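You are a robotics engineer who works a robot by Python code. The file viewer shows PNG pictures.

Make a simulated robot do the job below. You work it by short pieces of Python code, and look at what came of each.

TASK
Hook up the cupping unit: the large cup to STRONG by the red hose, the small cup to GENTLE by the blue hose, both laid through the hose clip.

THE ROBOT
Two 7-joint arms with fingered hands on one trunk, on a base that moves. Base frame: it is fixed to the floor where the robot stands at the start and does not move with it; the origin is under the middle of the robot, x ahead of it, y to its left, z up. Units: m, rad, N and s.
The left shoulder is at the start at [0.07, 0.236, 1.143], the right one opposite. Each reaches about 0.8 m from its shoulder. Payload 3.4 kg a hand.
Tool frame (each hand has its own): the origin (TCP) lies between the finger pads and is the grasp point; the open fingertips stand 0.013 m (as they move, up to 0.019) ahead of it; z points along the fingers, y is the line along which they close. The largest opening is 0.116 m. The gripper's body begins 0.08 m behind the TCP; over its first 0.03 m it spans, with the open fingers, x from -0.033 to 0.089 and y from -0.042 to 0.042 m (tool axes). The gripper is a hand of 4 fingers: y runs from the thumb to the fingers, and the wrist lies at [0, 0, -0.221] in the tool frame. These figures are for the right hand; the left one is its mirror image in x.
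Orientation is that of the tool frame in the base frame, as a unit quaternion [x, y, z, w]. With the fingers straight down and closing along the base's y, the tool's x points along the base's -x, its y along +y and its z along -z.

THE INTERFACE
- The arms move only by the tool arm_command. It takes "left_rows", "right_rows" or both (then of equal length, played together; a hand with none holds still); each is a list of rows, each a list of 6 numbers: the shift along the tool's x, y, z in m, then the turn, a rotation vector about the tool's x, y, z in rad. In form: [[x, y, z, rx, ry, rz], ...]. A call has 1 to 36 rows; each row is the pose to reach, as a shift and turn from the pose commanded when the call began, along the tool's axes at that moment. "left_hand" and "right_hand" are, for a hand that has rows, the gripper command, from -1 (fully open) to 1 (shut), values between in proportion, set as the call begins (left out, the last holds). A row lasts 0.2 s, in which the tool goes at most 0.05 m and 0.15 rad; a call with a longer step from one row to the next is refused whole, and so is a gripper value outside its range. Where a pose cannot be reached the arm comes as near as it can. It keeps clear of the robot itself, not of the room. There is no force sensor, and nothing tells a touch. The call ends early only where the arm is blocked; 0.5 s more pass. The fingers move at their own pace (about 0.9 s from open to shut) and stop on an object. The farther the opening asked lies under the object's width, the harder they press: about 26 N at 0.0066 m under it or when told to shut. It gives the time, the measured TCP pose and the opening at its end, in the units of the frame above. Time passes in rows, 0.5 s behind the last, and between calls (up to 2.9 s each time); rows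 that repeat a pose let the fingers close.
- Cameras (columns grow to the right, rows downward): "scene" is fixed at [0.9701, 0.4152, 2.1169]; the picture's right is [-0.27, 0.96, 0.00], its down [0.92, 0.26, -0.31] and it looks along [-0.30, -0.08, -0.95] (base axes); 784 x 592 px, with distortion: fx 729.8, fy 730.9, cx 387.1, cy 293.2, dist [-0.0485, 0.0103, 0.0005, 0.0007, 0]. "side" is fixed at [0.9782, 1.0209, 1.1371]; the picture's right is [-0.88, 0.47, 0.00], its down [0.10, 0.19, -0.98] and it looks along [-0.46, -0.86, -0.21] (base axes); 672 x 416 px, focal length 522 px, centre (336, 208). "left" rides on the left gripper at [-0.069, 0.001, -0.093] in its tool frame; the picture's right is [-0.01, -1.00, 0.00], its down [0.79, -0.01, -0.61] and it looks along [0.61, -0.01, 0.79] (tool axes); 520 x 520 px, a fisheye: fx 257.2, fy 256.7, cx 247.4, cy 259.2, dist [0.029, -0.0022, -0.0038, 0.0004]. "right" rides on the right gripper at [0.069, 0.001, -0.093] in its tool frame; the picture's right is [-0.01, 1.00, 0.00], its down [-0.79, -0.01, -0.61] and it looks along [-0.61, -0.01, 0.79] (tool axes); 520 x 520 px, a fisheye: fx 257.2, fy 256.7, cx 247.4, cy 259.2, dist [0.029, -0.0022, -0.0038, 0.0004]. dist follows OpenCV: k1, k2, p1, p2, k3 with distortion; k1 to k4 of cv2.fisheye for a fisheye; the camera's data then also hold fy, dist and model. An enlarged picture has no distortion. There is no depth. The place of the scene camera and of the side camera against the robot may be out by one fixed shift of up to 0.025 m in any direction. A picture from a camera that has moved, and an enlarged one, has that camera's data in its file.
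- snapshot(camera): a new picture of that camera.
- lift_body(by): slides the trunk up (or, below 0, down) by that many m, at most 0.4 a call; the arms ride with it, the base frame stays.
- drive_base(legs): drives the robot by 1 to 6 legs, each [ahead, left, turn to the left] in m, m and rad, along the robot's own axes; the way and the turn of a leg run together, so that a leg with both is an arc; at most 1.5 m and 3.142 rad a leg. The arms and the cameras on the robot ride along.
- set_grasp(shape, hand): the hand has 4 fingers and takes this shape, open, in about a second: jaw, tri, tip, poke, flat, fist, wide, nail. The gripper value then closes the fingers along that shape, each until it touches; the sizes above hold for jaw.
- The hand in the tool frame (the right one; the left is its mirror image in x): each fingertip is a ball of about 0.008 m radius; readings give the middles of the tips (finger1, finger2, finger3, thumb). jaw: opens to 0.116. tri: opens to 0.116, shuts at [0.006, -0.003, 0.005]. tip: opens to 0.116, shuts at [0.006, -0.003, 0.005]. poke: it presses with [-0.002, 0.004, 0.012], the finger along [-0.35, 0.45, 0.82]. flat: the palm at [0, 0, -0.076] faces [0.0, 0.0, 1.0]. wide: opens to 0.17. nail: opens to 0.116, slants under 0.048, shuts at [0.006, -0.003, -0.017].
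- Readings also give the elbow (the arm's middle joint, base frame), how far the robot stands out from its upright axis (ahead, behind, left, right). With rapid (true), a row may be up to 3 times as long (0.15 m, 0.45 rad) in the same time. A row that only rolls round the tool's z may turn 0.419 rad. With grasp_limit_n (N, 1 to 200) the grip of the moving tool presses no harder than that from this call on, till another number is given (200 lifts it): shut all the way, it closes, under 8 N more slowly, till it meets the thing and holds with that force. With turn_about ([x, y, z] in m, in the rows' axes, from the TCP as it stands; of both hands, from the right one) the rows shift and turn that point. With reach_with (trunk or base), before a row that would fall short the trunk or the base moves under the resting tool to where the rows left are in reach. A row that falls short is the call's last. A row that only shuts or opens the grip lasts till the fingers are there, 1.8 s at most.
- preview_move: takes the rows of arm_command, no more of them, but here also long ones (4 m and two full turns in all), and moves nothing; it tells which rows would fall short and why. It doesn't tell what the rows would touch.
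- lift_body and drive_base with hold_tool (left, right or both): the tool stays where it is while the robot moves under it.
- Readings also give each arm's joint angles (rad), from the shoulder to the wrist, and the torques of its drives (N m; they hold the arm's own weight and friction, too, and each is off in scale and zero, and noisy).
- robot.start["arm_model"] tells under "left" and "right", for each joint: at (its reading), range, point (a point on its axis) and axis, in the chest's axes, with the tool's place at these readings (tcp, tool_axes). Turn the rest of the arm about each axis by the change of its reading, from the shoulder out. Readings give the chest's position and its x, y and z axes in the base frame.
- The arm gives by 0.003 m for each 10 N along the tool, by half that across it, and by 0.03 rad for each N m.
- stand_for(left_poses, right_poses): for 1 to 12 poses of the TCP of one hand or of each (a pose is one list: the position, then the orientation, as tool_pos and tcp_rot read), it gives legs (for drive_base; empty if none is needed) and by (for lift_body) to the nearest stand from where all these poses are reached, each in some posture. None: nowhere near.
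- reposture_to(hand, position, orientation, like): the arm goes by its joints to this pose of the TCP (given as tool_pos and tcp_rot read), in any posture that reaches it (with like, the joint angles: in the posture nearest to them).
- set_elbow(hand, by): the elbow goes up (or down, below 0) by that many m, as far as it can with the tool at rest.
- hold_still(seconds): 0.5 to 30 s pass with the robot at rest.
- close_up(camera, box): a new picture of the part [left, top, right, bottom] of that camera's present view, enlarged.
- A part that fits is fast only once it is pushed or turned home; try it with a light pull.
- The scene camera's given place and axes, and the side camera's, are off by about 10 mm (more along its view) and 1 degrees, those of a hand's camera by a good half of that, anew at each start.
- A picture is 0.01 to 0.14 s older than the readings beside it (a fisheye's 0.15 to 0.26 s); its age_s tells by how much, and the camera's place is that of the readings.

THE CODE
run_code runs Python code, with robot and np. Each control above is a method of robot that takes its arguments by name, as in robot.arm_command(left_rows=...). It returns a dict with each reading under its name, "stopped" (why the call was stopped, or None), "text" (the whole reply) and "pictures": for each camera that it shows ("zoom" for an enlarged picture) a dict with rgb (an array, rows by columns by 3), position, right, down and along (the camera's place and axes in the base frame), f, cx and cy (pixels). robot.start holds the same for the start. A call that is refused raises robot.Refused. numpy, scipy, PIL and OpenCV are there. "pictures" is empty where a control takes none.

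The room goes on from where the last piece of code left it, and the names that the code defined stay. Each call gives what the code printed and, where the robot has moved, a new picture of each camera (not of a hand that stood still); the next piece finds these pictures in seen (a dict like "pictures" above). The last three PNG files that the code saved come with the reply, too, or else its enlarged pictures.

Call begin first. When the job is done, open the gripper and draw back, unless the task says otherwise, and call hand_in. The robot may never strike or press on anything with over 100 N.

Request:
begin()

```text
The code runs in /workdir/runs/start0.
t: 0.0
left_tool_pos: [0.3826, 0.4518, 1.1357]
left_tcp_rot: [0.0, 1.0, -0.001, 0.0]
left_opening: 0.116
left_shape: jaw
left_fingertips: [[-0.0181, 0.0657, 0.0052], [0.0189, 0.0659, 0.0049], [0.0189, -0.0658, 0.0054], [-0.0191, -0.0658, 0.0052]]
left_joint angles: [0.068, 2.025, 0.246, 1.651, -1.079, 1.82, -1.386]
left_joint torques: [8.82, 8.89, 5.2, -3.26, 0.17, -0.02, 0.02]
left_elbow: [0.0915, 0.4775, 1.2696]
right_tool_pos: [0.3428, 0.064, 1.1153]
right_tcp_rot: [0.0, 1.0, -0.002, -0.001]
right_opening: 0.1158
right_shape: jaw
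right_fingertips: [[0.0191, 0.0661, 0.0051], [-0.0188, 0.0659, 0.0052], [-0.0186, -0.0664, 0.0049], [0.0183, -0.0654, 0.0046]]
right_joint angles: [1.747, 0.005, -1.122, 1.583, 1.77, -2.011, 0.093]
right_joint torques: [11.83, 0.92, 5.84, -1.24, 0.07, -0.04, -0.1]
right_elbow: [0.3363, -0.2134, 1.2017]
trunk travel left (down, up): [-0.65, 0.29]
robot x, y, heading: [0.002, -0.0016, -0.004]
stands out: [0.478, 0.263, 0.548, 0.297]
chest position: [0.0018, 0.0009, 1.1436]
chest axes: [[1.0, 0.0, -0.0022], [0.0, 1.0, -0.0018], [0.0022, 0.0018, 1.0]]
at 0 s; pictures: scene, right, left, side
```

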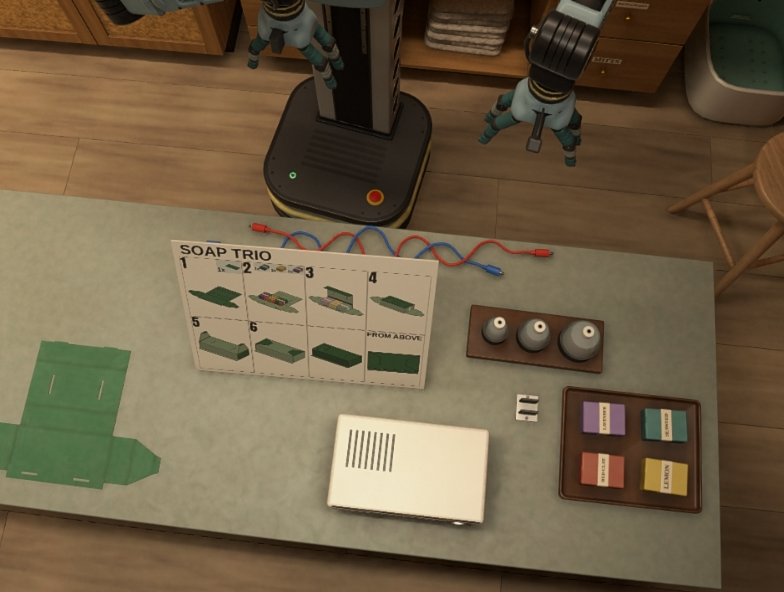

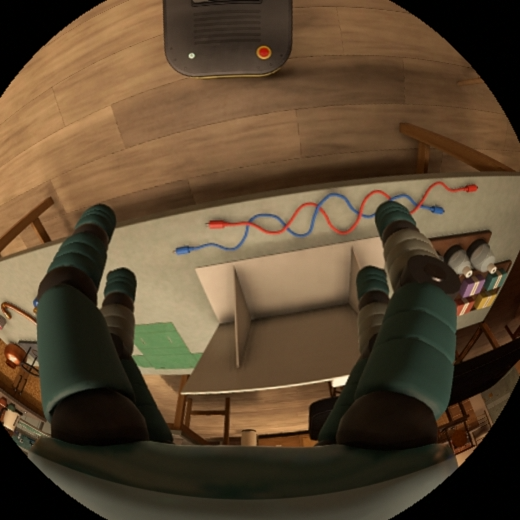

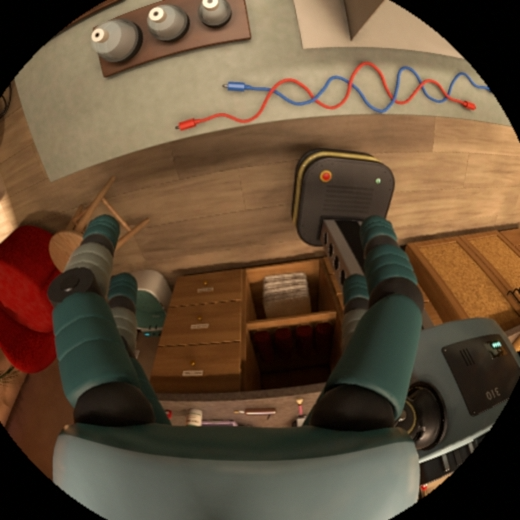

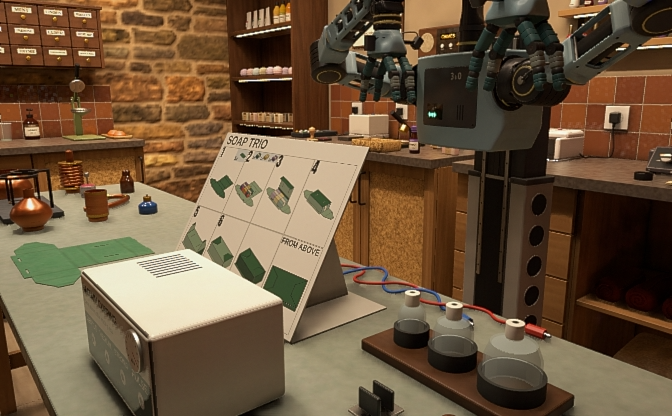

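```python
import json
print(robot.start.keys())
for k,v in robot.start.items():
    if k not in('pictures','text'): print(k, v)
for c,p in robot.start['pictures'].items():
    print(c,{k:v for k,v in p.items() if k!='rgb'})
from PIL import Image
def save(p,name):
    Image.fromarray(np.asarray(p['rgb']).astype('uint8')).save(name)
r=robot.close_up(camera='side',box=[60,240,300,416]); save(r['pictures']['zoom'],'a.png')
r=robot.close_up(camera='side',box=[330,260,590,416]); save(r['pictures']['zoom'],'b.png')
r=robot.close_up(camera='scene',box=[440,280,640,440]); save(r['pictures']['zoom'],'c.png')
print({k:v for k,v in r['pictures']['zoom'].items() if k!='rgb'}, r['pictures']['zoom']['rgb'].shape)
```

```text
dict_keys(['stopped', 'text', 't', 'left_tool_pos', 'left_tcp_rot', 'left_opening', 'left_shape', 'left_fingertips', 'left_joint angles', 'left_joint torques', 'left_elbow', 'right_tool_pos', 'right_tcp_rot', 'right_opening', 'right_shape', 'right_fingertips', 'right_joint angles', 'right_joint torques', 'right_elbow', 'trunk travel left (down, up)', 'robot x, y, heading', 'stands out', 'chest position', 'chest axes', 'pictures', 'arm_model'])
stopped None
t 0.0
left_tool_pos [0.3826, 0.4518, 1.1357]
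left_tcp_rot [0.0, 1.0, -0.001, 0.0]
left_opening 0.116
left_shape jaw
left_fingertips [[-0.0181, 0.0657, 0.0052], [0.0189, 0.0659, 0.0049], [0.0189, -0.0658, 0.0054], [-0.0191, -0.0658, 0.0052]]
left_joint angles [0.068, 2.025, 0.246, 1.651, -1.079, 1.82, -1.386]
left_joint torques [8.82, 8.89, 5.2, -3.26, 0.17, -0.02, 0.02]
left_elbow [0.0915, 0.4775, 1.2696]
right_tool_pos [0.3428, 0.064, 1.1153]
right_tcp_rot [0.0, 1.0, -0.002, -0.001]
right_opening 0.1158
right_shape jaw
right_fingertips [[0.0191, 0.0661, 0.0051], [-0.0188, 0.0659, 0.0052], [-0.0186, -0.0664, 0.0049], [0.0183, -0.0654, 0.0046]]
right_joint angles [1.747, 0.005, -1.122, 1.583, 1.77, -2.011, 0.093]
right_joint torques [11.83, 0.92, 5.84, -1.24, 0.07, -0.04, -0.1]
right_elbow [0.3363, -0.2134, 1.2017]
trunk travel left (down, up) [-0.65, 0.29]
robot x, y, heading [0.002, -0.0016, -0.004]
stands out [0.478, 0.263, 0.548, 0.297]
chest position [0.0018, 0.0009, 1.1436]
chest axes [[1.0, 0.0, -0.0022], [0.0, 1.0, -0.0018], [0.0022, 0.0018, 1.0]]
arm_model {'left': {'at': [0.06877, 2.02476, 0.24592, 1.65143, -1.07826, 1.82073, -1.38527], 'range': [[-1.15192, 2.96706], [-0.40143, 2.56563], [-2.56563, 2.56563], [0.03491, 2.51327], [-2.86234, 2.86234], [-2.00713, 2.00713], [-3.00197, 3.00197]], 'point': [[0.0675, 0.1671, 0.0005], [0.0675, 0.234, 0.0007], [0.0649, 0.3077, 0.0367], [0.0863, 0.4766, 0.1289], [0.18, 0.4846, 0.1665], [0.3763, 0.4476, 0.2182], [0.3765, 0.4477, 0.1632]], 'axis': [[0.0, -1.0, -0.0018], [0.9975, -0.0001, 0.0709], [0.0311, -0.898, -0.439], [0.3047, 0.4268, -0.8515], [-0.9514, 0.1792, -0.2506], [0.1843, 0.9829, 0.0032], [-0.0039, -0.0026, 1.0]], 'slides': [False, False, False, False, False, False, False], 'tcp': [0.3772, 0.4481, -0.0032], 'tool_axes': [[-1.0, -0.0001, -0.0039], [-0.0001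, 1.0, 0.0026], [0.0039, 0.0026, -1.0]]}, 'right': {'at': [1.74725, 0.00454, -1.12137, 1.58266, 1.77046, -2.01062, 0.0925], 'range': [[-1.15192, 2.96706], [-0.40143, 2.56563], [-2.56563, 2.56563], [0.03491, 2.51327], [-2.86234, 2.86234], [-2.00713, 2.00713], [-3.00197, 3.00197]], 'point': [[0.0675, -0.1712, -0.0001], [0.0675, -0.2381, -0.0002], [0.1482, -0.2385, 0.0144], [0.3345, -0.2137, 0.0607], [0.3545, -0.1261, 0.1075], [0.337, 0.0596, 0.1958], [0.3372, 0.0597, 0.1408]], 'axis': [[0.0, -1.0, -0.0018], [0.1777, 0.0018, -0.9841], [0.9841, -0.0049, 0.1777], [-0.162, -0.436, 0.8852], [-0.0849, 0.8999, 0.4277], [0.9957, 0.0922, 0.0037], [0.0035, 0.0025, -1.0]], 'slides': [False, False, False, False, False, False, False], 'tcp': [0.3377, 0.0602, -0.0256], 'tool_axes': [[-1.0, 0.0001, -0.0035], [0.0001, 1.0, 0.0025], [0.0035, 0.0025, -1.0]]}}
scene {'position': array([0.9701, 0.4152, 2.1169]), 'right': array([-0.2734,  0.9619,  0.    ]), 'down': array([ 0.9153,  0.2602, -0.3076]), 'along': array([-0.2958, -0.0841, -0.9515]), 'f': 729.8, 'cx': 387.1, 'cy': 293.2, 'fy': 730.9, 'dist': array([-0.0485,  0.0103,  0.0005,  0.0007,  0.    ]), 'model': 'radial', 'age_s': 0.025}
right {'position': array([0.2738, 0.0648, 1.2089]), 'right': array([ 9.6e-03,  1.0e+00, -9.0e-04]), 'down': array([ 0.7952, -0.0072,  0.6063]), 'along': array([ 0.6063, -0.0065, -0.7952]), 'f': 257.2, 'cx': 247.4, 'cy': 259.2, 'fy': 256.7, 'dist': array([ 0.029 , -0.0022, -0.0038,  0.0004]), 'model': 'fisheye', 'age_s': 0.186}
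left {'position': array([0.4504, 0.4521, 1.2293]), 'right': array([ 7.6e-03, -1.0e+00,  7.0e-04]), 'down': array([-0.7948, -0.0056,  0.6069]), 'along': array([-0.6068, -0.0052, -0.7948]), 'f': 257.2, 'cx': 247.4, 'cy': 259.2, 'fy': 256.7, 'dist': array([ 0.029 , -0.0022, -0.0038,  0.0004]), 'model': 'fisheye', 'age_s': 0.244}
side {'position': array([0.9782, 1.0209, 1.1371]), 'right': array([-0.8843,  0.4669,  0.    ]), 'down': array([ 0.0992,  0.1879, -0.9772]), 'along': array([-0.4563, -0.8641, -0.2125]), 'f': 521.7, 'cx': 336.0, 'cy': 208.0, 'age_s': 0.033}
{'position': array([0.9701, 0.4152, 2.1169]), 'right': array([-0.2734,  0.9619,  0.    ]), 'down': array([ 0.9153,  0.2602, -0.3076]), 'along': array([-0.2958, -0.0841, -0.9515]), 'f': 2682.8, 'cx': -173.3, 'cy': 48.8, 'age_s': 0.025} (591, 784, 3)
at 0 s; pictures: a.png, b.png, c.png
```

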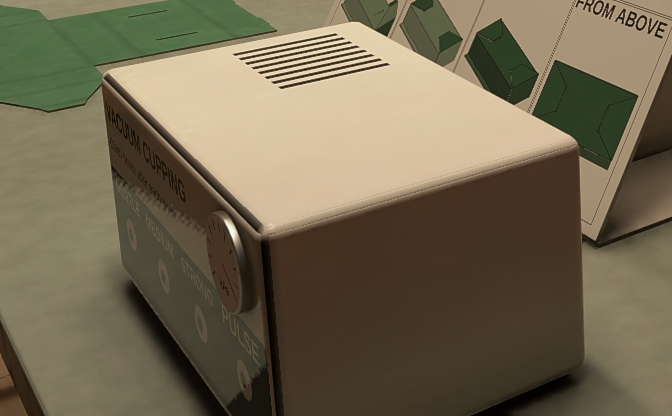

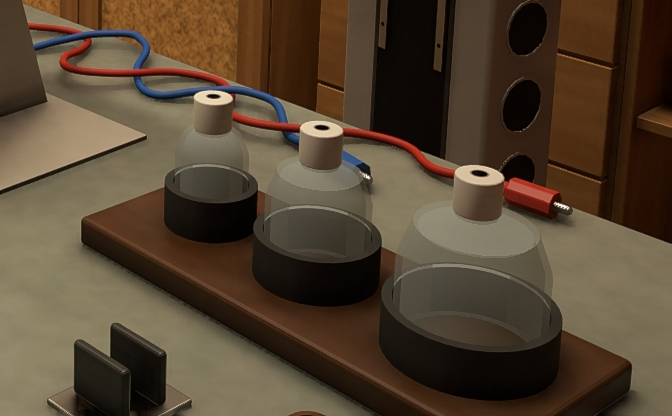

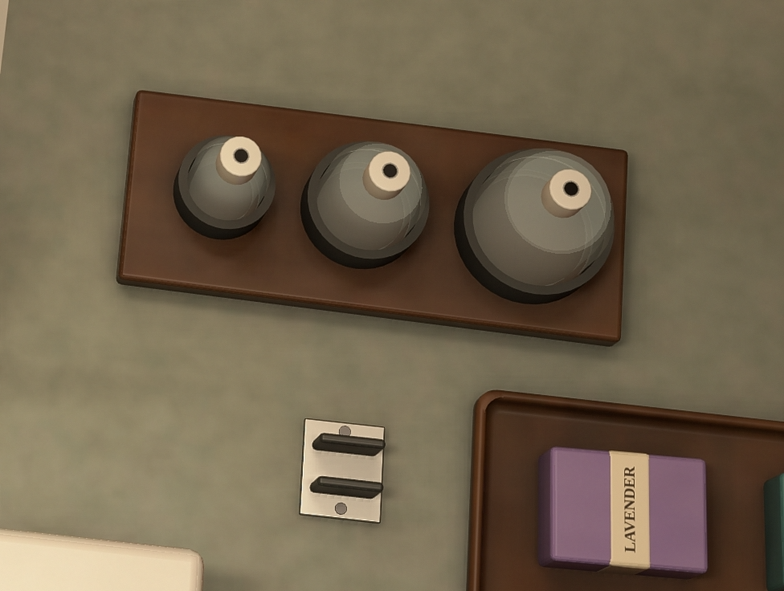

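```python
import cv2
from scipy.spatial.transform import Rotation as R
np.set_printoptions(precision=4,suppress=True,linewidth=150)
def ray(p,u,v):
    f=p['f']; fy=p.get('fy',f); 
    K=np.array([[f,0,p['cx']],[0,fy,p['cy']],[0,0,1.]])
    m=p.get('model')
    pt=np.array([[[u,v]]],float)
    if m=='fisheye':
        xd=(u-p['cx'])/f; yd=(v-p['cy'])/fy; td=np.hypot(xd,yd); k=p['dist']; t=td
        for _ in range(20):
            g=t*(1+k[0]*t**2+k[1]*t**4+k[2]*t**6+k[3]*t**8)-td
            t-=g/(1+3*k[0]*t**2+5*k[1]*t**4+7*k[2]*t**6+9*k[3]*t**8)
        s=np.sin(t)/max(td,1e-9); c=np.array([xd*s,yd*s,np.cos(t)])
    elif m=='radial':
        x,y=cv2.undistortPoints(pt,K,np.array(p['dist']))[0,0]; c=np.array([x,y,1])
    else: c=np.array([(u-p['cx'])/f,(v-p['cy'])/fy,1])
    d=c[0]*np.array(p['right'])+c[1]*np.array(p['down'])+c[2]*np.array(p['along'])
    return np.array(p['position'],float), d/np.linalg.norm(d)
def proj(p,X):
    d=np.array(X,float)-p['position']; c=np.array([d@p['right'],d@p['down'],d@p['along']])
    f=p['f']; fy=p.get('fy',f); m=p.get('model')
    if m=='fisheye':
        r=np.hypot(c[0],c[1]); t=np.arctan2(r,c[2]); k=p['dist']
        td=t*(1+k[0]*t**2+k[1]*t**4+k[2]*t**6+k[3]*t**8); x,y=c[:2]*td/max(r,1e-9)
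    else:
        x,y=c[:2]/c[2]
        if m=='radial':
            k1,k2,p1,p2,k3=p['dist']; r2=x*x+y*y; s=1+k1*r2+k2*r2*r2
            x,y=x*s+2*p1*x*y+p2*(r2+2*x*x), y*s+p1*(r2+2*y*y)+2*p2*x*y
    return np.array([f*x+p['cx'],fy*y+p['cy']])
def onz(p,u,v,z):
    o,d=ray(p,u,v); return o+d*(z-o[2])/d[2]
def tri(*obs):
    A=np.zeros((3,3)); b=np.zeros(3); rs=[ray(*o) for o in obs]
    for o,d in rs:
        M=np.eye(3)-np.outer(d,d); A+=M; b+=M@o
    X=np.linalg.solve(A,b)
    return X,np.array([np.linalg.norm(np.cross(X-o,d)) for o,d in rs])
S=robot.start['pictures']
print('large',tri((S['scene'],593,326),(S['side'],515,322),(S['left'],101,37)))
print('med',tri((S['scene'],540,327),(S['side'],454,305),(S['left'],157,17)))
print('small',tri((S['scene'],499,323),(S['side'],412,293),(S['left'],210,4)))
print('red plug',tri((S['scene'],542,253),(S['side'],536,331),(S['left'],187,124),(S['right'],471,188)))
print('red plug2',tri((S['scene'],259,228),(S['left'],470,105),(S['right'],217,225)))
print('blue plug',tri((S['scene'],494,271),(S['left'],237,86),(S['right'],437,210)))
print('unit',tri((S['scene'],484,523),(S['side'],149,337)),tri((S['scene'],489,430),(S['side'],282,299)),tri((S['scene'],329,505),(S['side'],82,270)),tri((S['scene'],339,415),(S['side'],190,250)))
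print('board top',tri((S['scene'],171,240),(S['side'],228,133)),tri((S['scene'],438,261),(S['side'],368,148)))
r=robot.close_up(camera='scene',box=[180,190,400,330]); save(r['pictures']['zoom'],'a.png')
r=robot.close_up(camera='scene',box=[380,190,600,330]); save(r['pictures']['zoom'],'b.png')
r=robot.close_up(camera='right',box=[160,160,400,300]); save(r['pictures']['zoom'],'c.png')
```

```text
large (array([0.5512, 0.6505, 0.8914]), array([0.0181, 0.0102, 0.0125]))
med (array([0.5686, 0.5692, 0.8828]), array([0.0127, 0.0098, 0.0118]))
small (array([0.5801, 0.501 , 0.8772]), array([0.0102, 0.0103, 0.0111]))
red plug (array([0.401 , 0.55  , 0.8014]), array([0.0145, 0.009 , 0.0036, 0.0099]))
red plug2 (array([0.5017, 0.0146, 0.7964]), array([0.0058, 0.0046, 0.0099]))
blue plug (array([0.4604, 0.474 , 0.7874]), array([0.0108, 0.0068, 0.0081]))
unit (array([0.9227, 0.5588, 0.9241]), array([0.0016, 0.0016])) (array([0.7814, 0.5315, 0.9242]), array([0.0033, 0.0033])) (array([0.9652, 0.3171, 0.9208]), array([0.0038, 0.0038])) (array([0.8246, 0.2903, 0.9201]), array([0.0037, 0.0037]))
board top (array([ 0.6615, -0.029 ,  1.0623]), array([0.0109, 0.0109])) (array([0.5788, 0.3796, 1.0641]), array([0.0079, 0.0079]))
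at 0 s; pictures: a.png, b.png, c.png
```

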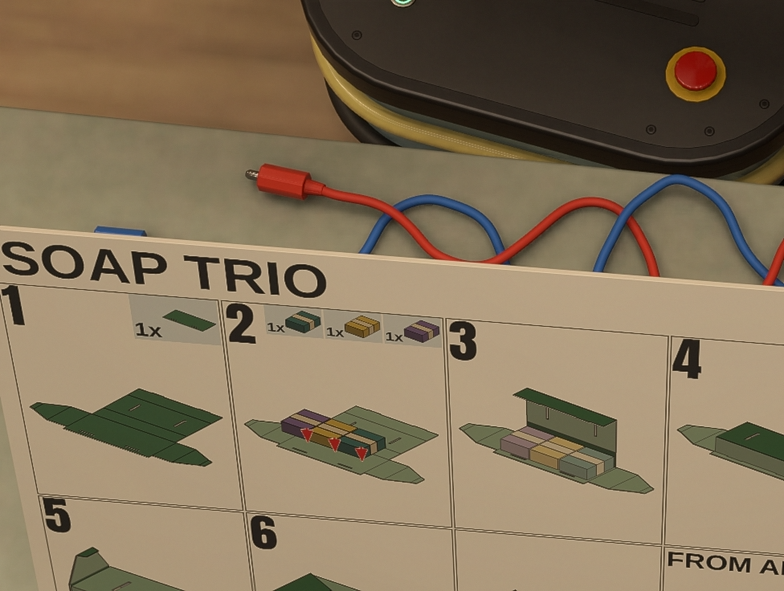

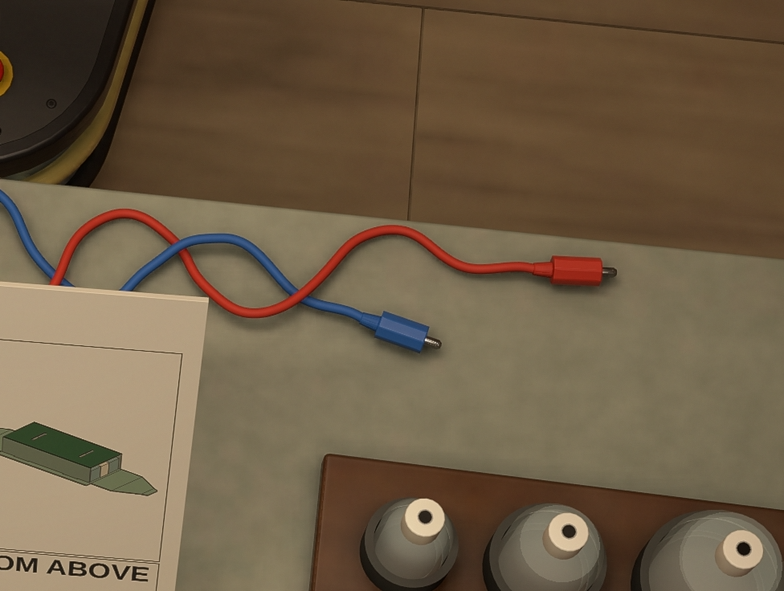

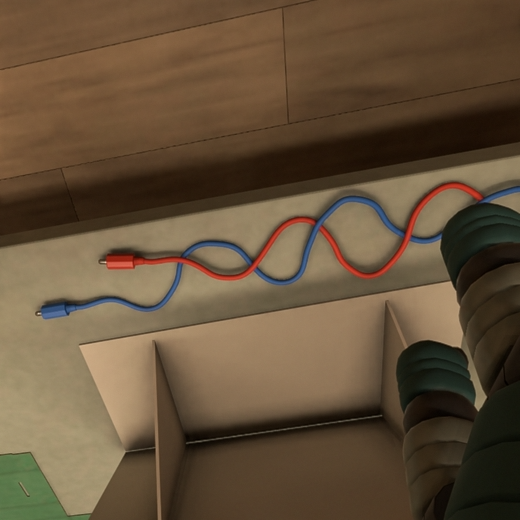

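```python
print(robot.start['text'])
print([m for m in dir(robot) if not m.startswith('_')])
r=robot.close_up(camera='left',box=[210,30,370,150]); save(r['pictures']['zoom'],'a.png')
r=robot.close_up(camera='left',box=[340,30,500,150]); save(r['pictures']['zoom'],'b.png')
r=robot.close_up(camera='side',box=[70,270,170,416]); save(r['pictures']['zoom'],'c.png')
```

```text
t: 0.0
left_tool_pos: [0.3826, 0.4518, 1.1357]
left_tcp_rot: [0.0, 1.0, -0.001, 0.0]
left_opening: 0.116
left_shape: jaw
left_fingertips: [[-0.0181, 0.0657, 0.0052], [0.0189, 0.0659, 0.0049], [0.0189, -0.0658, 0.0054], [-0.0191, -0.0658, 0.0052]]
left_joint angles: [0.068, 2.025, 0.246, 1.651, -1.079, 1.82, -1.386]
left_joint torques: [8.82, 8.89, 5.2, -3.26, 0.17, -0.02, 0.02]
left_elbow: [0.0915, 0.4775, 1.2696]
right_tool_pos: [0.3428, 0.064, 1.1153]
right_tcp_rot: [0.0, 1.0, -0.002, -0.001]
right_opening: 0.1158
right_shape: jaw
right_fingertips: [[0.0191, 0.0661, 0.0051], [-0.0188, 0.0659, 0.0052], [-0.0186, -0.0664, 0.0049], [0.0183, -0.0654, 0.0046]]
right_joint angles: [1.747, 0.005, -1.122, 1.583, 1.77, -2.011, 0.093]
right_joint torques: [11.83, 0.92, 5.84, -1.24, 0.07, -0.04, -0.1]
right_elbow: [0.3363, -0.2134, 1.2017]
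trunk travel left (down, up): [-0.65, 0.29]
robot x, y, heading: [0.002, -0.0016, -0.004]
stands out: [0.478, 0.263, 0.548, 0.297]
chest position: [0.0018, 0.0009, 1.1436]
chest axes: [[1.0, 0.0, -0.0022], [0.0, 1.0, -0.0018], [0.0022, 0.0018, 1.0]]
['Refused', 'start']
at 0 s; pictures: a.png, b.png, c.png
```

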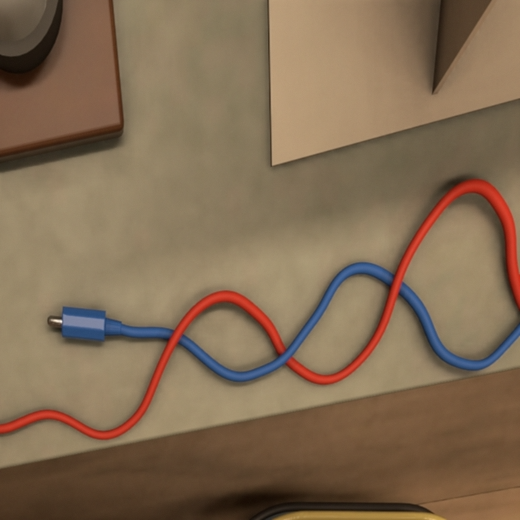

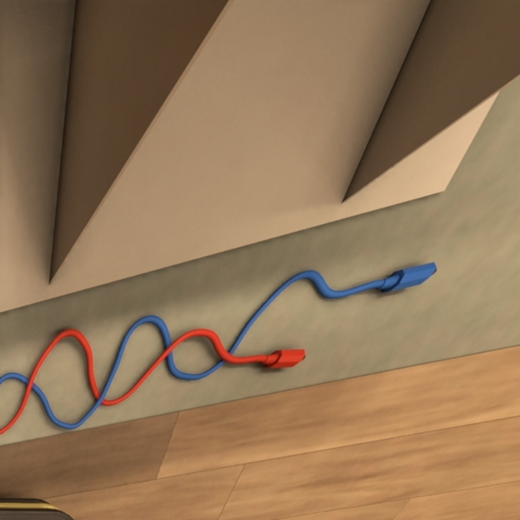

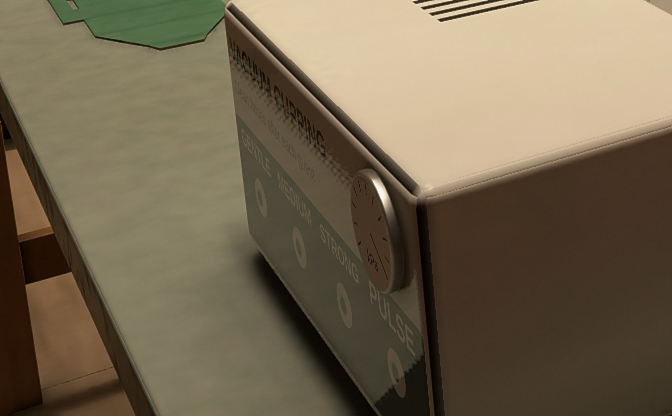

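```python
ST=dict(robot.start)
def upd(r):
    for k,v in r.items():
        if k!='pictures': ST[k]=v
    if r.get('stopped'): print('STOPPED:',r['stopped'])
    return r
def pose(h): return np.array(ST[h+'_tool_pos'],float), R.from_quat(ST[h+'_tcp_rot'])
def rows_to(p0,R0,wps,step=0.04,rstep=0.12,hold=0):
    rows=[]; pa,Ra=p0,R0
    for (pb,Rb) in wps:
        pb=np.array(pb,float); rv=(Ra.inv()*Rb).as_rotvec()
        n=max(1,int(np.ceil(max(np.linalg.norm(pb-pa)/step,np.linalg.norm(rv)/rstep))))
        for i in range(1,n+1):
            p=pa+(pb-pa)*i/n; Rr=Ra*R.from_rotvec(rv*i/n)
            rows.append((p,Rr))
        pa,Ra=pb,Rb
    rows+= [rows[-1]]*hold
    return rows
def rel(p0,R0,rows): return [[float(x) for x in np.r_[R0.inv().apply(p-p0),(R0.inv()*Rr).as_rotvec()]] for p,Rr in rows]
def go(h,wps,grip=None,step=0.04,rstep=0.12,hold=0,**kw):
    p0,R0=pose(h); rows=rows_to(p0,R0,wps,step,rstep,hold)
    while rows:
        ch,rows=rows[:36],rows[36:]
        a={h+'_rows':rel(p0,R0,ch)}
        if grip is not None: a[h+'_hand']=float(grip)
        r=upd(robot.arm_command(**a,**kw))
        if r.get('stopped'): break
        p0,R0=ch[-1]
    p,Rr=pose(h)
    print(h,'at',p,'err',np.round((p-np.array(wps[-1][0]))*1000,1),'rot err',np.round((wps[-1][1].inv()*Rr).magnitude(),3),'open',ST[h+'_opening'])
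    return r
def grip(h,g,n=1,**kw):
    r=upd(robot.arm_command(**{h+'_rows':[[0]*6]*n,h+'_hand':float(g)},**kw)); return r
def prev(h,wps):
    p0,R0=pose(h); r=robot.preview_move(**{h+'_rows':rel(p0,R0,[(np.array(p,float),Rr) for p,Rr in wps])}); print(r['text']); return r
def Rzx(z,x):
    z=np.array(z,float); z/=np.linalg.norm(z); x=np.array(x,float); x=x-z*(x@z); x/=np.linalg.norm(x)
    return R.from_matrix(np.c_[x,np.cross(z,x),z])
def snap(c): return robot.snapshot(camera=c)['pictures'][c]
def zoom(c,box,name=None):
    p=robot.close_up(camera=c,box=[int(b) for b in box])['pictures']['zoom']
    if name: save(p,name)
    return p
for sh in ['tri','tip','nail']:
    r=upd(robot.set_grasp(shape=sh,hand='right'))
    print(sh,r['right_opening'],r['right_fingertips'])
    for g in [0.2,0.68,1]:
        r=grip('right',g,5)
        print('  ',g,r['right_opening'],r['right_fingertips'])
        if g==0.68: save(snap('right'),sh+'.png')
print(r['text'])
```

```text
tri 0.1158 [[0.0191, 0.0661, 0.0051], [-0.0188, 0.0659, 0.0052], [-0.0186, -0.0664, 0.0049], [0.0183, -0.0654, 0.0046]]
   0.2 0.0467 [[0.019, 0.0311, 0.0047], [-0.019, 0.0311, 0.0045], [-0.02, -0.031, 0.0043], [0.0189, -0.0303, 0.0038]]
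   0.68 0.0185 [[0.0198, 0.0172, 0.0052], [-0.0192, 0.0174, 0.0049], [-0.0201, -0.0166, 0.0059], [0.0188, -0.017, 0.004]]
   1 0.0 [[0.0181, 0.0043, 0.0037], [-0.019, 0.0054, 0.0035], [-0.0185, -0.0042, 0.0036], [0.019, -0.0048, 0.0029]]
tip 0.1136 [[0.019, 0.0599, 0.0076], [-0.0193, 0.0612, 0.0057], [-0.0194, -0.0607, 0.0058], [0.0196, -0.0615, 0.0057]]
   0.2 0.0458 [[0.0189, 0.0314, 0.0052], [-0.0184, 0.0312, 0.0053], [-0.0197, -0.0314, 0.0047], [0.0189, -0.0303, 0.005]]
   0.68 0.0188 [[0.0189, 0.0174, 0.0036], [-0.0185, 0.0162, 0.0042], [-0.0191, -0.0167, 0.0045], [0.0191, -0.0174, 0.0046]]
   1 0.0 [[0.0189, 0.008, 0.0041], [-0.0195, 0.0053, 0.0043], [-0.0189, -0.0049, 0.0037], [0.0186, -0.0026, 0.0026]]
nail 0.1156 [[0.0188, 0.0611, 0.0063], [-0.0189, 0.0618, 0.0062], [-0.0194, -0.0606, 0.0057], [0.019, -0.0632, 0.0056]]
   0.2 0.0462 [[0.0182, 0.0281, -0.014], [-0.0189, 0.0287, -0.0146], [-0.0189, -0.0286, -0.0136], [0.0187, -0.0279, -0.014]]
   0.68 0.019 [[0.0196, 0.0167, -0.0175], [-0.0189, 0.017, -0.018], [-0.0184, -0.0174, -0.0179], [0.0188, -0.0176, -0.0173]]
   1 0.0 [[0.0199, 0.0047, -0.019], [-0.0193, 0.0052, -0.0194], [-0.0193, -0.0047, -0.0191], [0.0189, -0.0039, -0.0183]]
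t: 21.4
left_tool_pos: [0.3823, 0.4515, 1.1359]
left_tcp_rot: [0.0, 1.0, -0.001, -0.001]
left_opening: 0.116
left_shape: jaw
left_fingertips: [[-0.0181, 0.0657, 0.0052], [0.0189, 0.0659, 0.0049], [0.0189, -0.0658, 0.0054], [-0.0191, -0.0658, 0.0052]]
left_joint angles: [0.07, 2.025, 0.246, 1.651, -1.077, 1.822, -1.384]
left_joint torques: [8.77, 8.93, 5.27, -3.21, 0.18, -0.01, -0.05]
left_elbow: [0.0915, 0.4775, 1.2696]
right_tool_pos: [0.3416, 0.0639, 1.1169]
right_tcp_rot: [0.0, 1.0, -0.002, -0.001]
right_opening: 0.0
right_shape: nail
right_fingertips: [[0.0199, 0.0047, -0.019], [-0.0193, 0.0052, -0.0194], [-0.0193, -0.0047, -0.0191], [0.0189, -0.0039, -0.0183]]
right_joint angles: [1.747, 0.005, -1.119, 1.587, 1.773, -2.012, 0.096]
right_joint torques: [11.75, 0.92, 5.82, -1.08, 0.08, -0.02, -0.09]
right_elbow: [0.3363, -0.2134, 1.2017]
right joints allow a turn about the tool's z of: [3.491, -2.967]
trunk travel left (down, up): [-0.65, 0.29]
robot x, y, heading: [0.002, -0.0016, -0.004]
stands out: [0.477, 0.263, 0.548, 0.297]
chest position: [0.0018, 0.0009, 1.1436]
chest axes: [[1.0, 0.0, -0.0022], [0.0, 1.0, -0.0018], [0.0022, 0.0018, 1.0]]
at 21 s; pictures: scene, right, side, tri.png, tip.png, nail.png
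```

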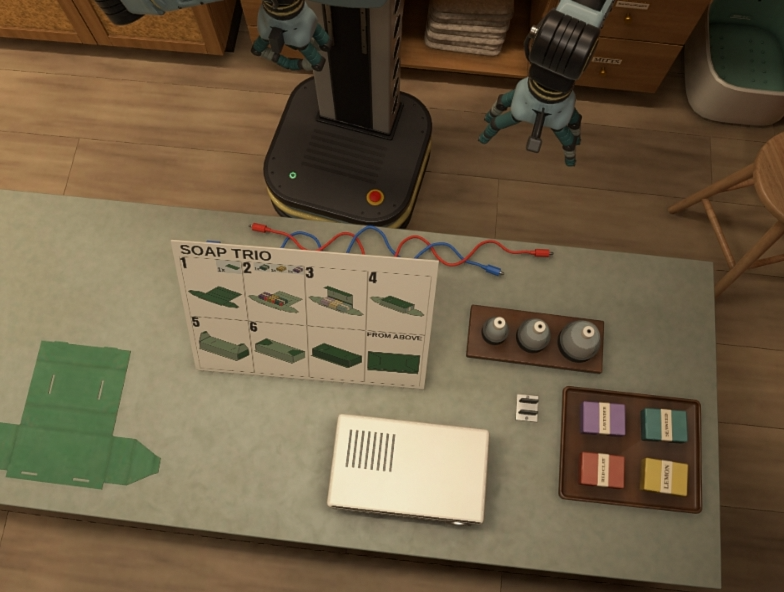

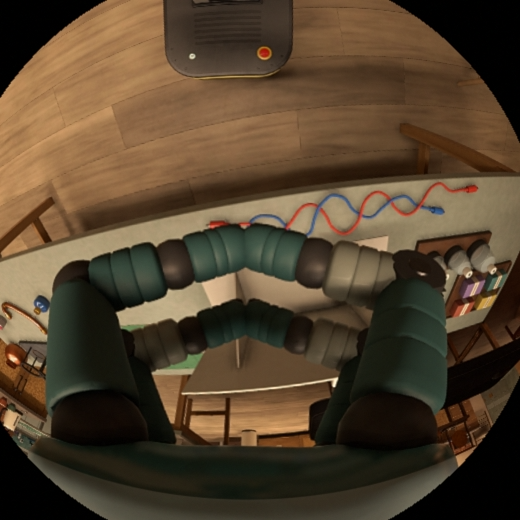

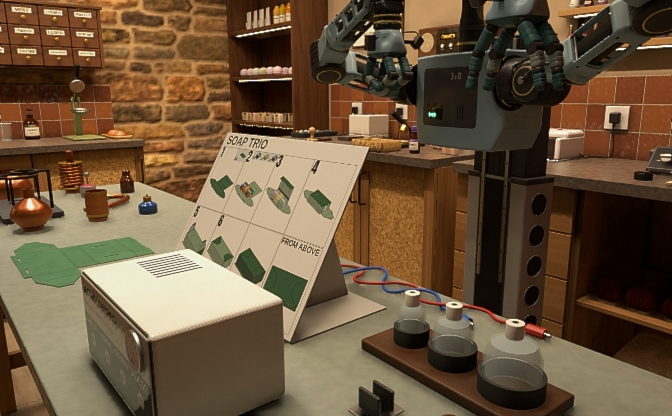

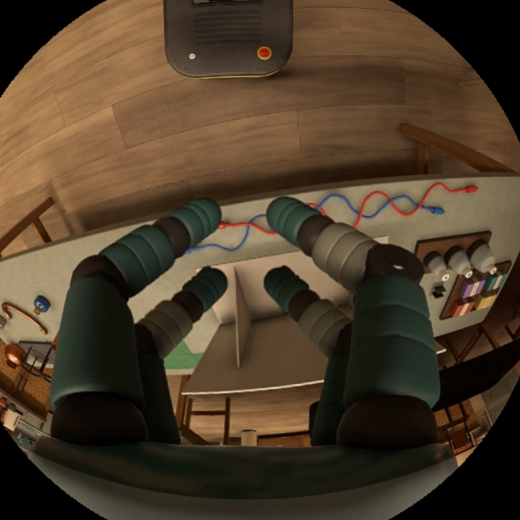

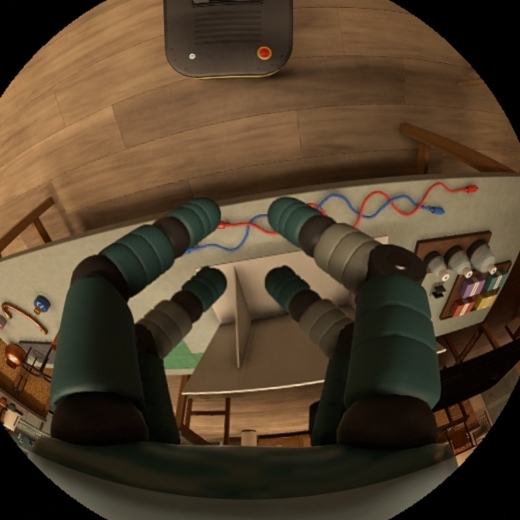

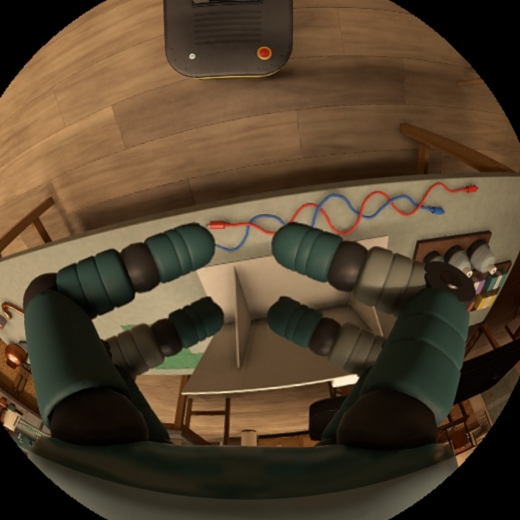

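```python
r=upd(robot.set_grasp(shape='jaw',hand='right'))
r=grip('right',-1,1)
r=upd(robot.lift_body(by=0.2))
p,Rl=pose('left'); print(p)
def Rdown(h,camdir,tilt=0):
    # camera looks toward camdir (horizontal angle); tool z tilted toward camdir by tilt
    c=np.array([np.cos(camdir),np.sin(camdir),0]); z=np.array([0,0,-1.])*np.cos(tilt)+c*np.sin(tilt)
    x=c*np.cos(tilt)+np.array([0,0,1.])*np.sin(tilt)
    return Rzx(z,x if h=='left' else -x)
prev('left',[(p,Rdown('left',np.pi/2)),(p+[0.05,0.2,0],Rdown('left',np.pi/2,0.2)),(p+[0.1,0.15,0],Rdown('left',0.3,0.2))])
```

```text
[0.3833 0.4516 1.3379]
left hand would fall short: row 2, 3 (row 2: joint 6, 7 at its end (1 is at the shoulder); short by 0.163 m and 0.175 rad; another posture of the arm reaches the last pose; with reach_with the robot looks for a place from which the rows are in reach)
left fingertips at the last pose, as now bent (base frame): [[0.484, 0.533, 1.329], [0.519, 0.544, 1.337], [0.48, 0.67, 1.337], [0.445, 0.659, 1.329]]
at 26 s; pictures: scene, right, left, side
```

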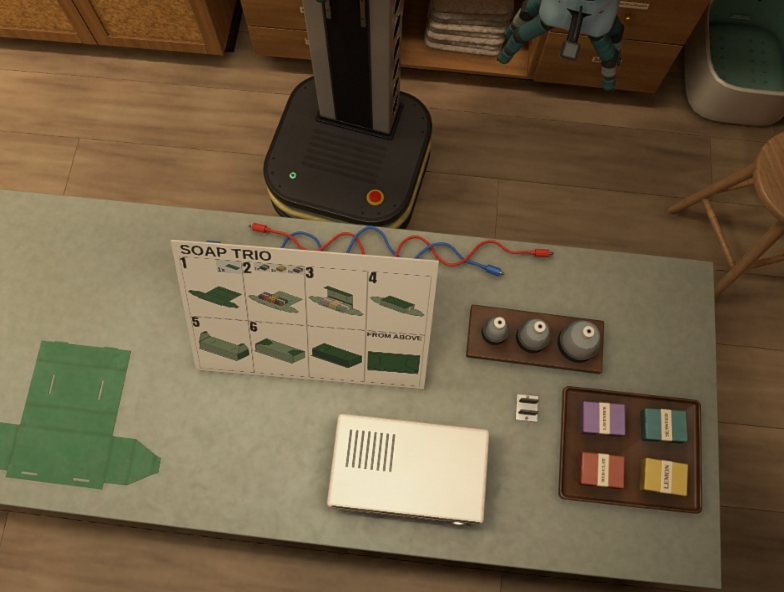

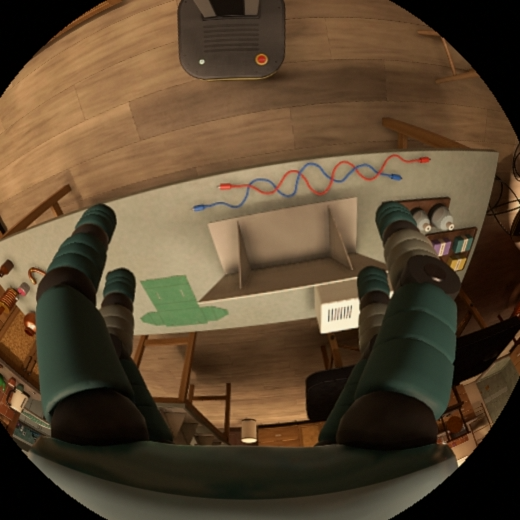

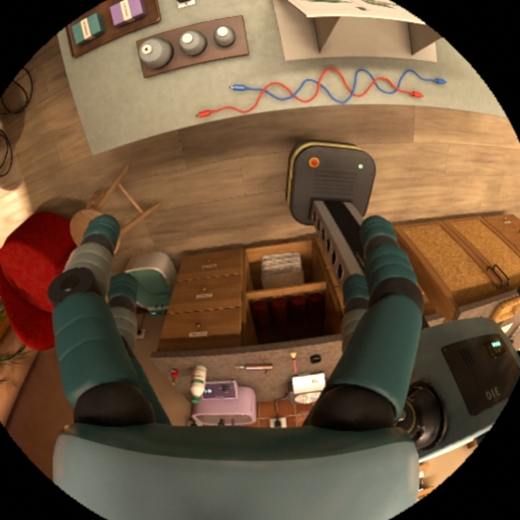

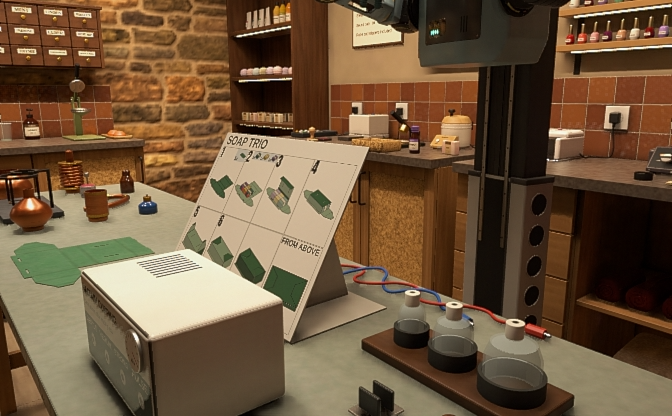

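```python
AM=robot.start['arm_model']
def fk_chest(h,q,full=False):
    m=AM[h]; Rr=np.eye(3); t=np.zeros(3); pts=[]; axs=[]
    for i in range(7):
        a=np.array(m['axis'][i]); a=a/np.linalg.norm(a); pt=np.array(m['point'][i])
        pts.append(Rr@pt+t); axs.append(Rr@a)
        Ri=R.from_rotvec(a*(q[i]-m['at'][i])).as_matrix()
        t=Rr@(pt-Ri@pt)+t; Rr=Rr@Ri
    p=Rr@np.array(m['tcp'])+t; A=Rr@np.array(m['tool_axes']).T
    return (p,A,np.array(pts),np.array(axs)) if full else (p,A)
def chest(): return np.array(ST['chest position']), np.array(ST['chest axes']).T
def fk(h,q,ch=None):
    c,C=ch or chest(); p,A,pts,_=fk_chest(h,q,True); return c+C@p, R.from_matrix(C@A), c+pts@C.T
for h in('left','right'):
    p,Rr,pts=fk(h,ST[h+'_joint angles']); print(h,p,pose(h)[0],(Rr.inv()*pose(h)[1]).magnitude())
def ik(h,p,Rr,q0,ch=None,it=80,margin=0.03):
    c,C=ch or chest(); pt=C.T@(np.array(p)-c); At=C.T@Rr.as_matrix(); q=np.array(q0,float); rg=np.array(AM[h]['range'])
    for _ in range(it):
        pp,A,pts,axs=fk_chest(h,q,True)
        e=np.r_[pt-pp,0.3*R.from_matrix(At@A.T).as_rotvec()]
        if np.linalg.norm(e)<2e-4: break
        J=np.r_[np.cross(axs,pp-pts).T,0.3*axs.T]
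        dq=J.T@np.linalg.solve(J@J.T+1e-3*np.eye(6),e)
        lock=((q<=rg[:,0]+margin+1e-6)&(dq<0))|((q>=rg[:,1]-margin-1e-6)&(dq>0))
        if lock.any():
            J[:,lock]=0; dq=J.T@np.linalg.solve(J@J.T+1e-3*np.eye(6),e)
        dq*=min(1,0.4/max(1e-9,np.abs(dq).max()))
        q=np.clip(q+dq,rg[:,0]+margin,rg[:,1]-margin)
    return q,np.linalg.norm(e)
p,Rl=pose('left')
VIEWS=[]
go('left',[(p,Rdown('left',np.pi*0.56))])
VIEWS.append(snap('left')); save(VIEWS[-1],'a.png')
go('left',[(p,Rdown('left',np.pi)),(p,Rdown('left',1.5*np.pi)),(p,Rdown('left',0)),(p+[0.05,0.1,0],Rdown('left',0.8,0.2))],rstep=0.14)
VIEWS.append(snap('left')); print(ST['left_joint angles'])
```

```text
left [0.3796 0.4487 1.3385] [0.3833 0.4516 1.3379] 0.0022657544000240005
right [0.3391 0.0599 1.3166] [0.3426 0.0633 1.3159] 0.003799388205851323
left at [0.3816 0.4512 1.3382] err [-1.7 -0.4  0.3] rot err 0.001 open 0.116
left at [0.4325 0.5522 1.3363] err [-0.8  0.6 -1.6] rot err 0.003 open 0.116
[-0.042, 2.337, -0.094, 1.374, -0.906, 1.428, 2.168]
at 39 s; pictures: scene, left, side, a.png
```

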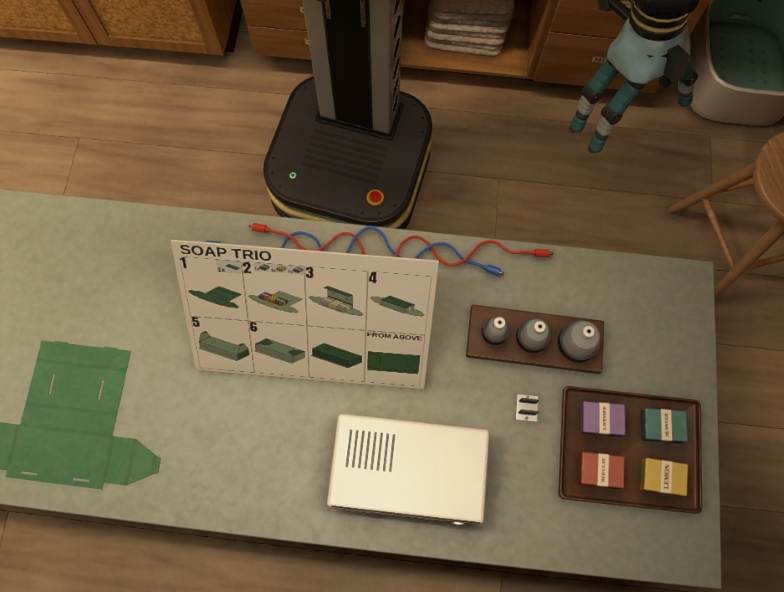

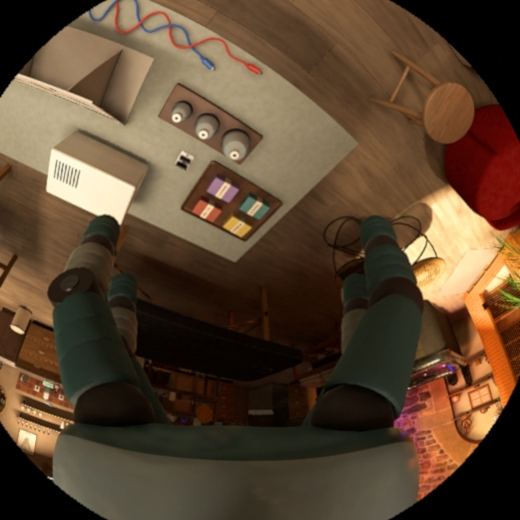

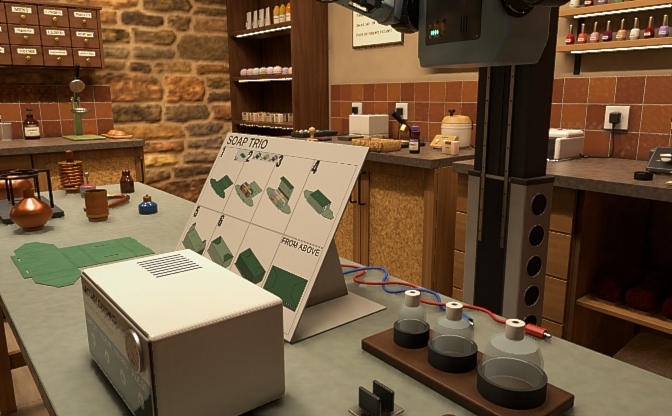

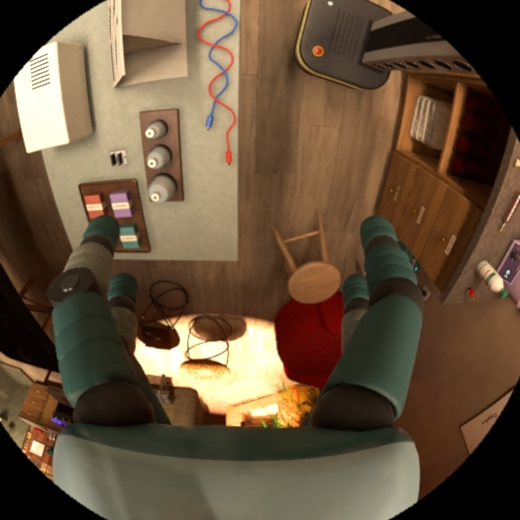

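```python
def projv(p,X):
    d=X-p['position']; c=np.stack([d@p['right'],d@p['down'],d@p['along']],-1)
    f=p['f']; fy=p.get('fy',f); m=p.get('model')
    if m=='fisheye':
        r=np.hypot(c[...,0],c[...,1]); t=np.arctan2(r,c[...,2]); k=p['dist']
        td=t*(1+k[0]*t**2+k[1]*t**4+k[2]*t**6+k[3]*t**8); s=td/np.maximum(r,1e-9); x=c[...,0]*s; y=c[...,1]*s
        x=np.where(t>1.3,-99,x)
    else:
        x=c[...,0]/c[...,2]; y=c[...,1]/c[...,2]
        if m=='radial':
            k1,k2,p1,p2,k3=p['dist']; r2=x*x+y*y; s=1+k1*r2+k2*r2*r2
            x,y=x*s+2*p1*x*y+p2*(r2+2*x*x), y*s+p1*(r2+2*y*y)+2*p2*x*y
        x=np.where(c[...,2]<=0,-99,x)
    return f*x+p['cx'],fy*y+p['cy']
def topview(p,z,xr,yr,res,grid=0.5,gain=1.0,name=None,lines=True):
    # picture: up = +x, left = +y
    xs=np.arange(xr[1],xr[0],-res); ys=np.arange(yr[1],yr[0],-res)
    X=np.stack([*np.meshgrid(xs,ys,indexing='ij'),np.full((len(xs),len(ys)),z)],-1)
    u,v=projv(p,X); im=cv2.remap(np.asarray(p['rgb']).astype('uint8'),u.astype('f4'),v.astype('f4'),cv2.INTER_CUBIC)
    im=(255*(im/255.)**(1/gain)).astype('uint8'); ov=im.copy()
    for gx in np.arange(np.ceil(xr[0]/grid)*grid,xr[1],grid):
        r_=int(round((xr[1]-gx)/res)); cv2.line(ov,(0,r_),(im.shape[1] if lines else 8,r_),(255,255,0),1); cv2.putText(im,'%.2f'%gx,(2,r_-2),0,0.4,(0,255,255),1);cv2.putText(ov,'%.2f'%gx,(2,r_-2),0,0.4,(0,255,255),1)
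    for gy in np.arange(np.ceil(yr[0]/grid)*grid,yr[1],grid):
        c_=int(round((yr[1]-gy)/res)); cv2.line(ov,(c_,0),(c_,im.shape[0] if lines else 8),(255,255,0),1); cv2.putText(im,'%.2f'%gy,(c_+2,12),0,0.4,(0,255,255),1); cv2.putText(ov,'%.2f'%gy,(c_+2,12),0,0.4,(0,255,255),1)
    im=cv2.addWeighted(im,0.65,ov,0.35,0)
    if name: Image.fromarray(im).save(name)
    return im
go('left',[([0.55,0.62,1.5],Rdown('left',0.8,0.8))])
v=snap('left'); VIEWS.append(v)
topview(v,0,(-0.8,3.2),(-1.2,2.8),0.005,gain=1.6,name='a.png')
go('right',[([0.55,-0.1,1.5],Rdown('right',0,0.7))])
v=snap('right'); VIEWS.append(v)
topview(v,0,(-0.8,3.2),(-2.5,1.5),0.005,gain=1.6,name='b.png')
```

```text
left at [0.5497 0.6189 1.5013] err [-0.3 -1.1  1.3] rot err 0.005 open 0.116
right at [ 0.5489 -0.0987  1.4962] err [-1.1  1.3 -3.8] rot err 0.007 open 0.1151
at 43 s; pictures: scene, right, left, side, a.png, b.png
```

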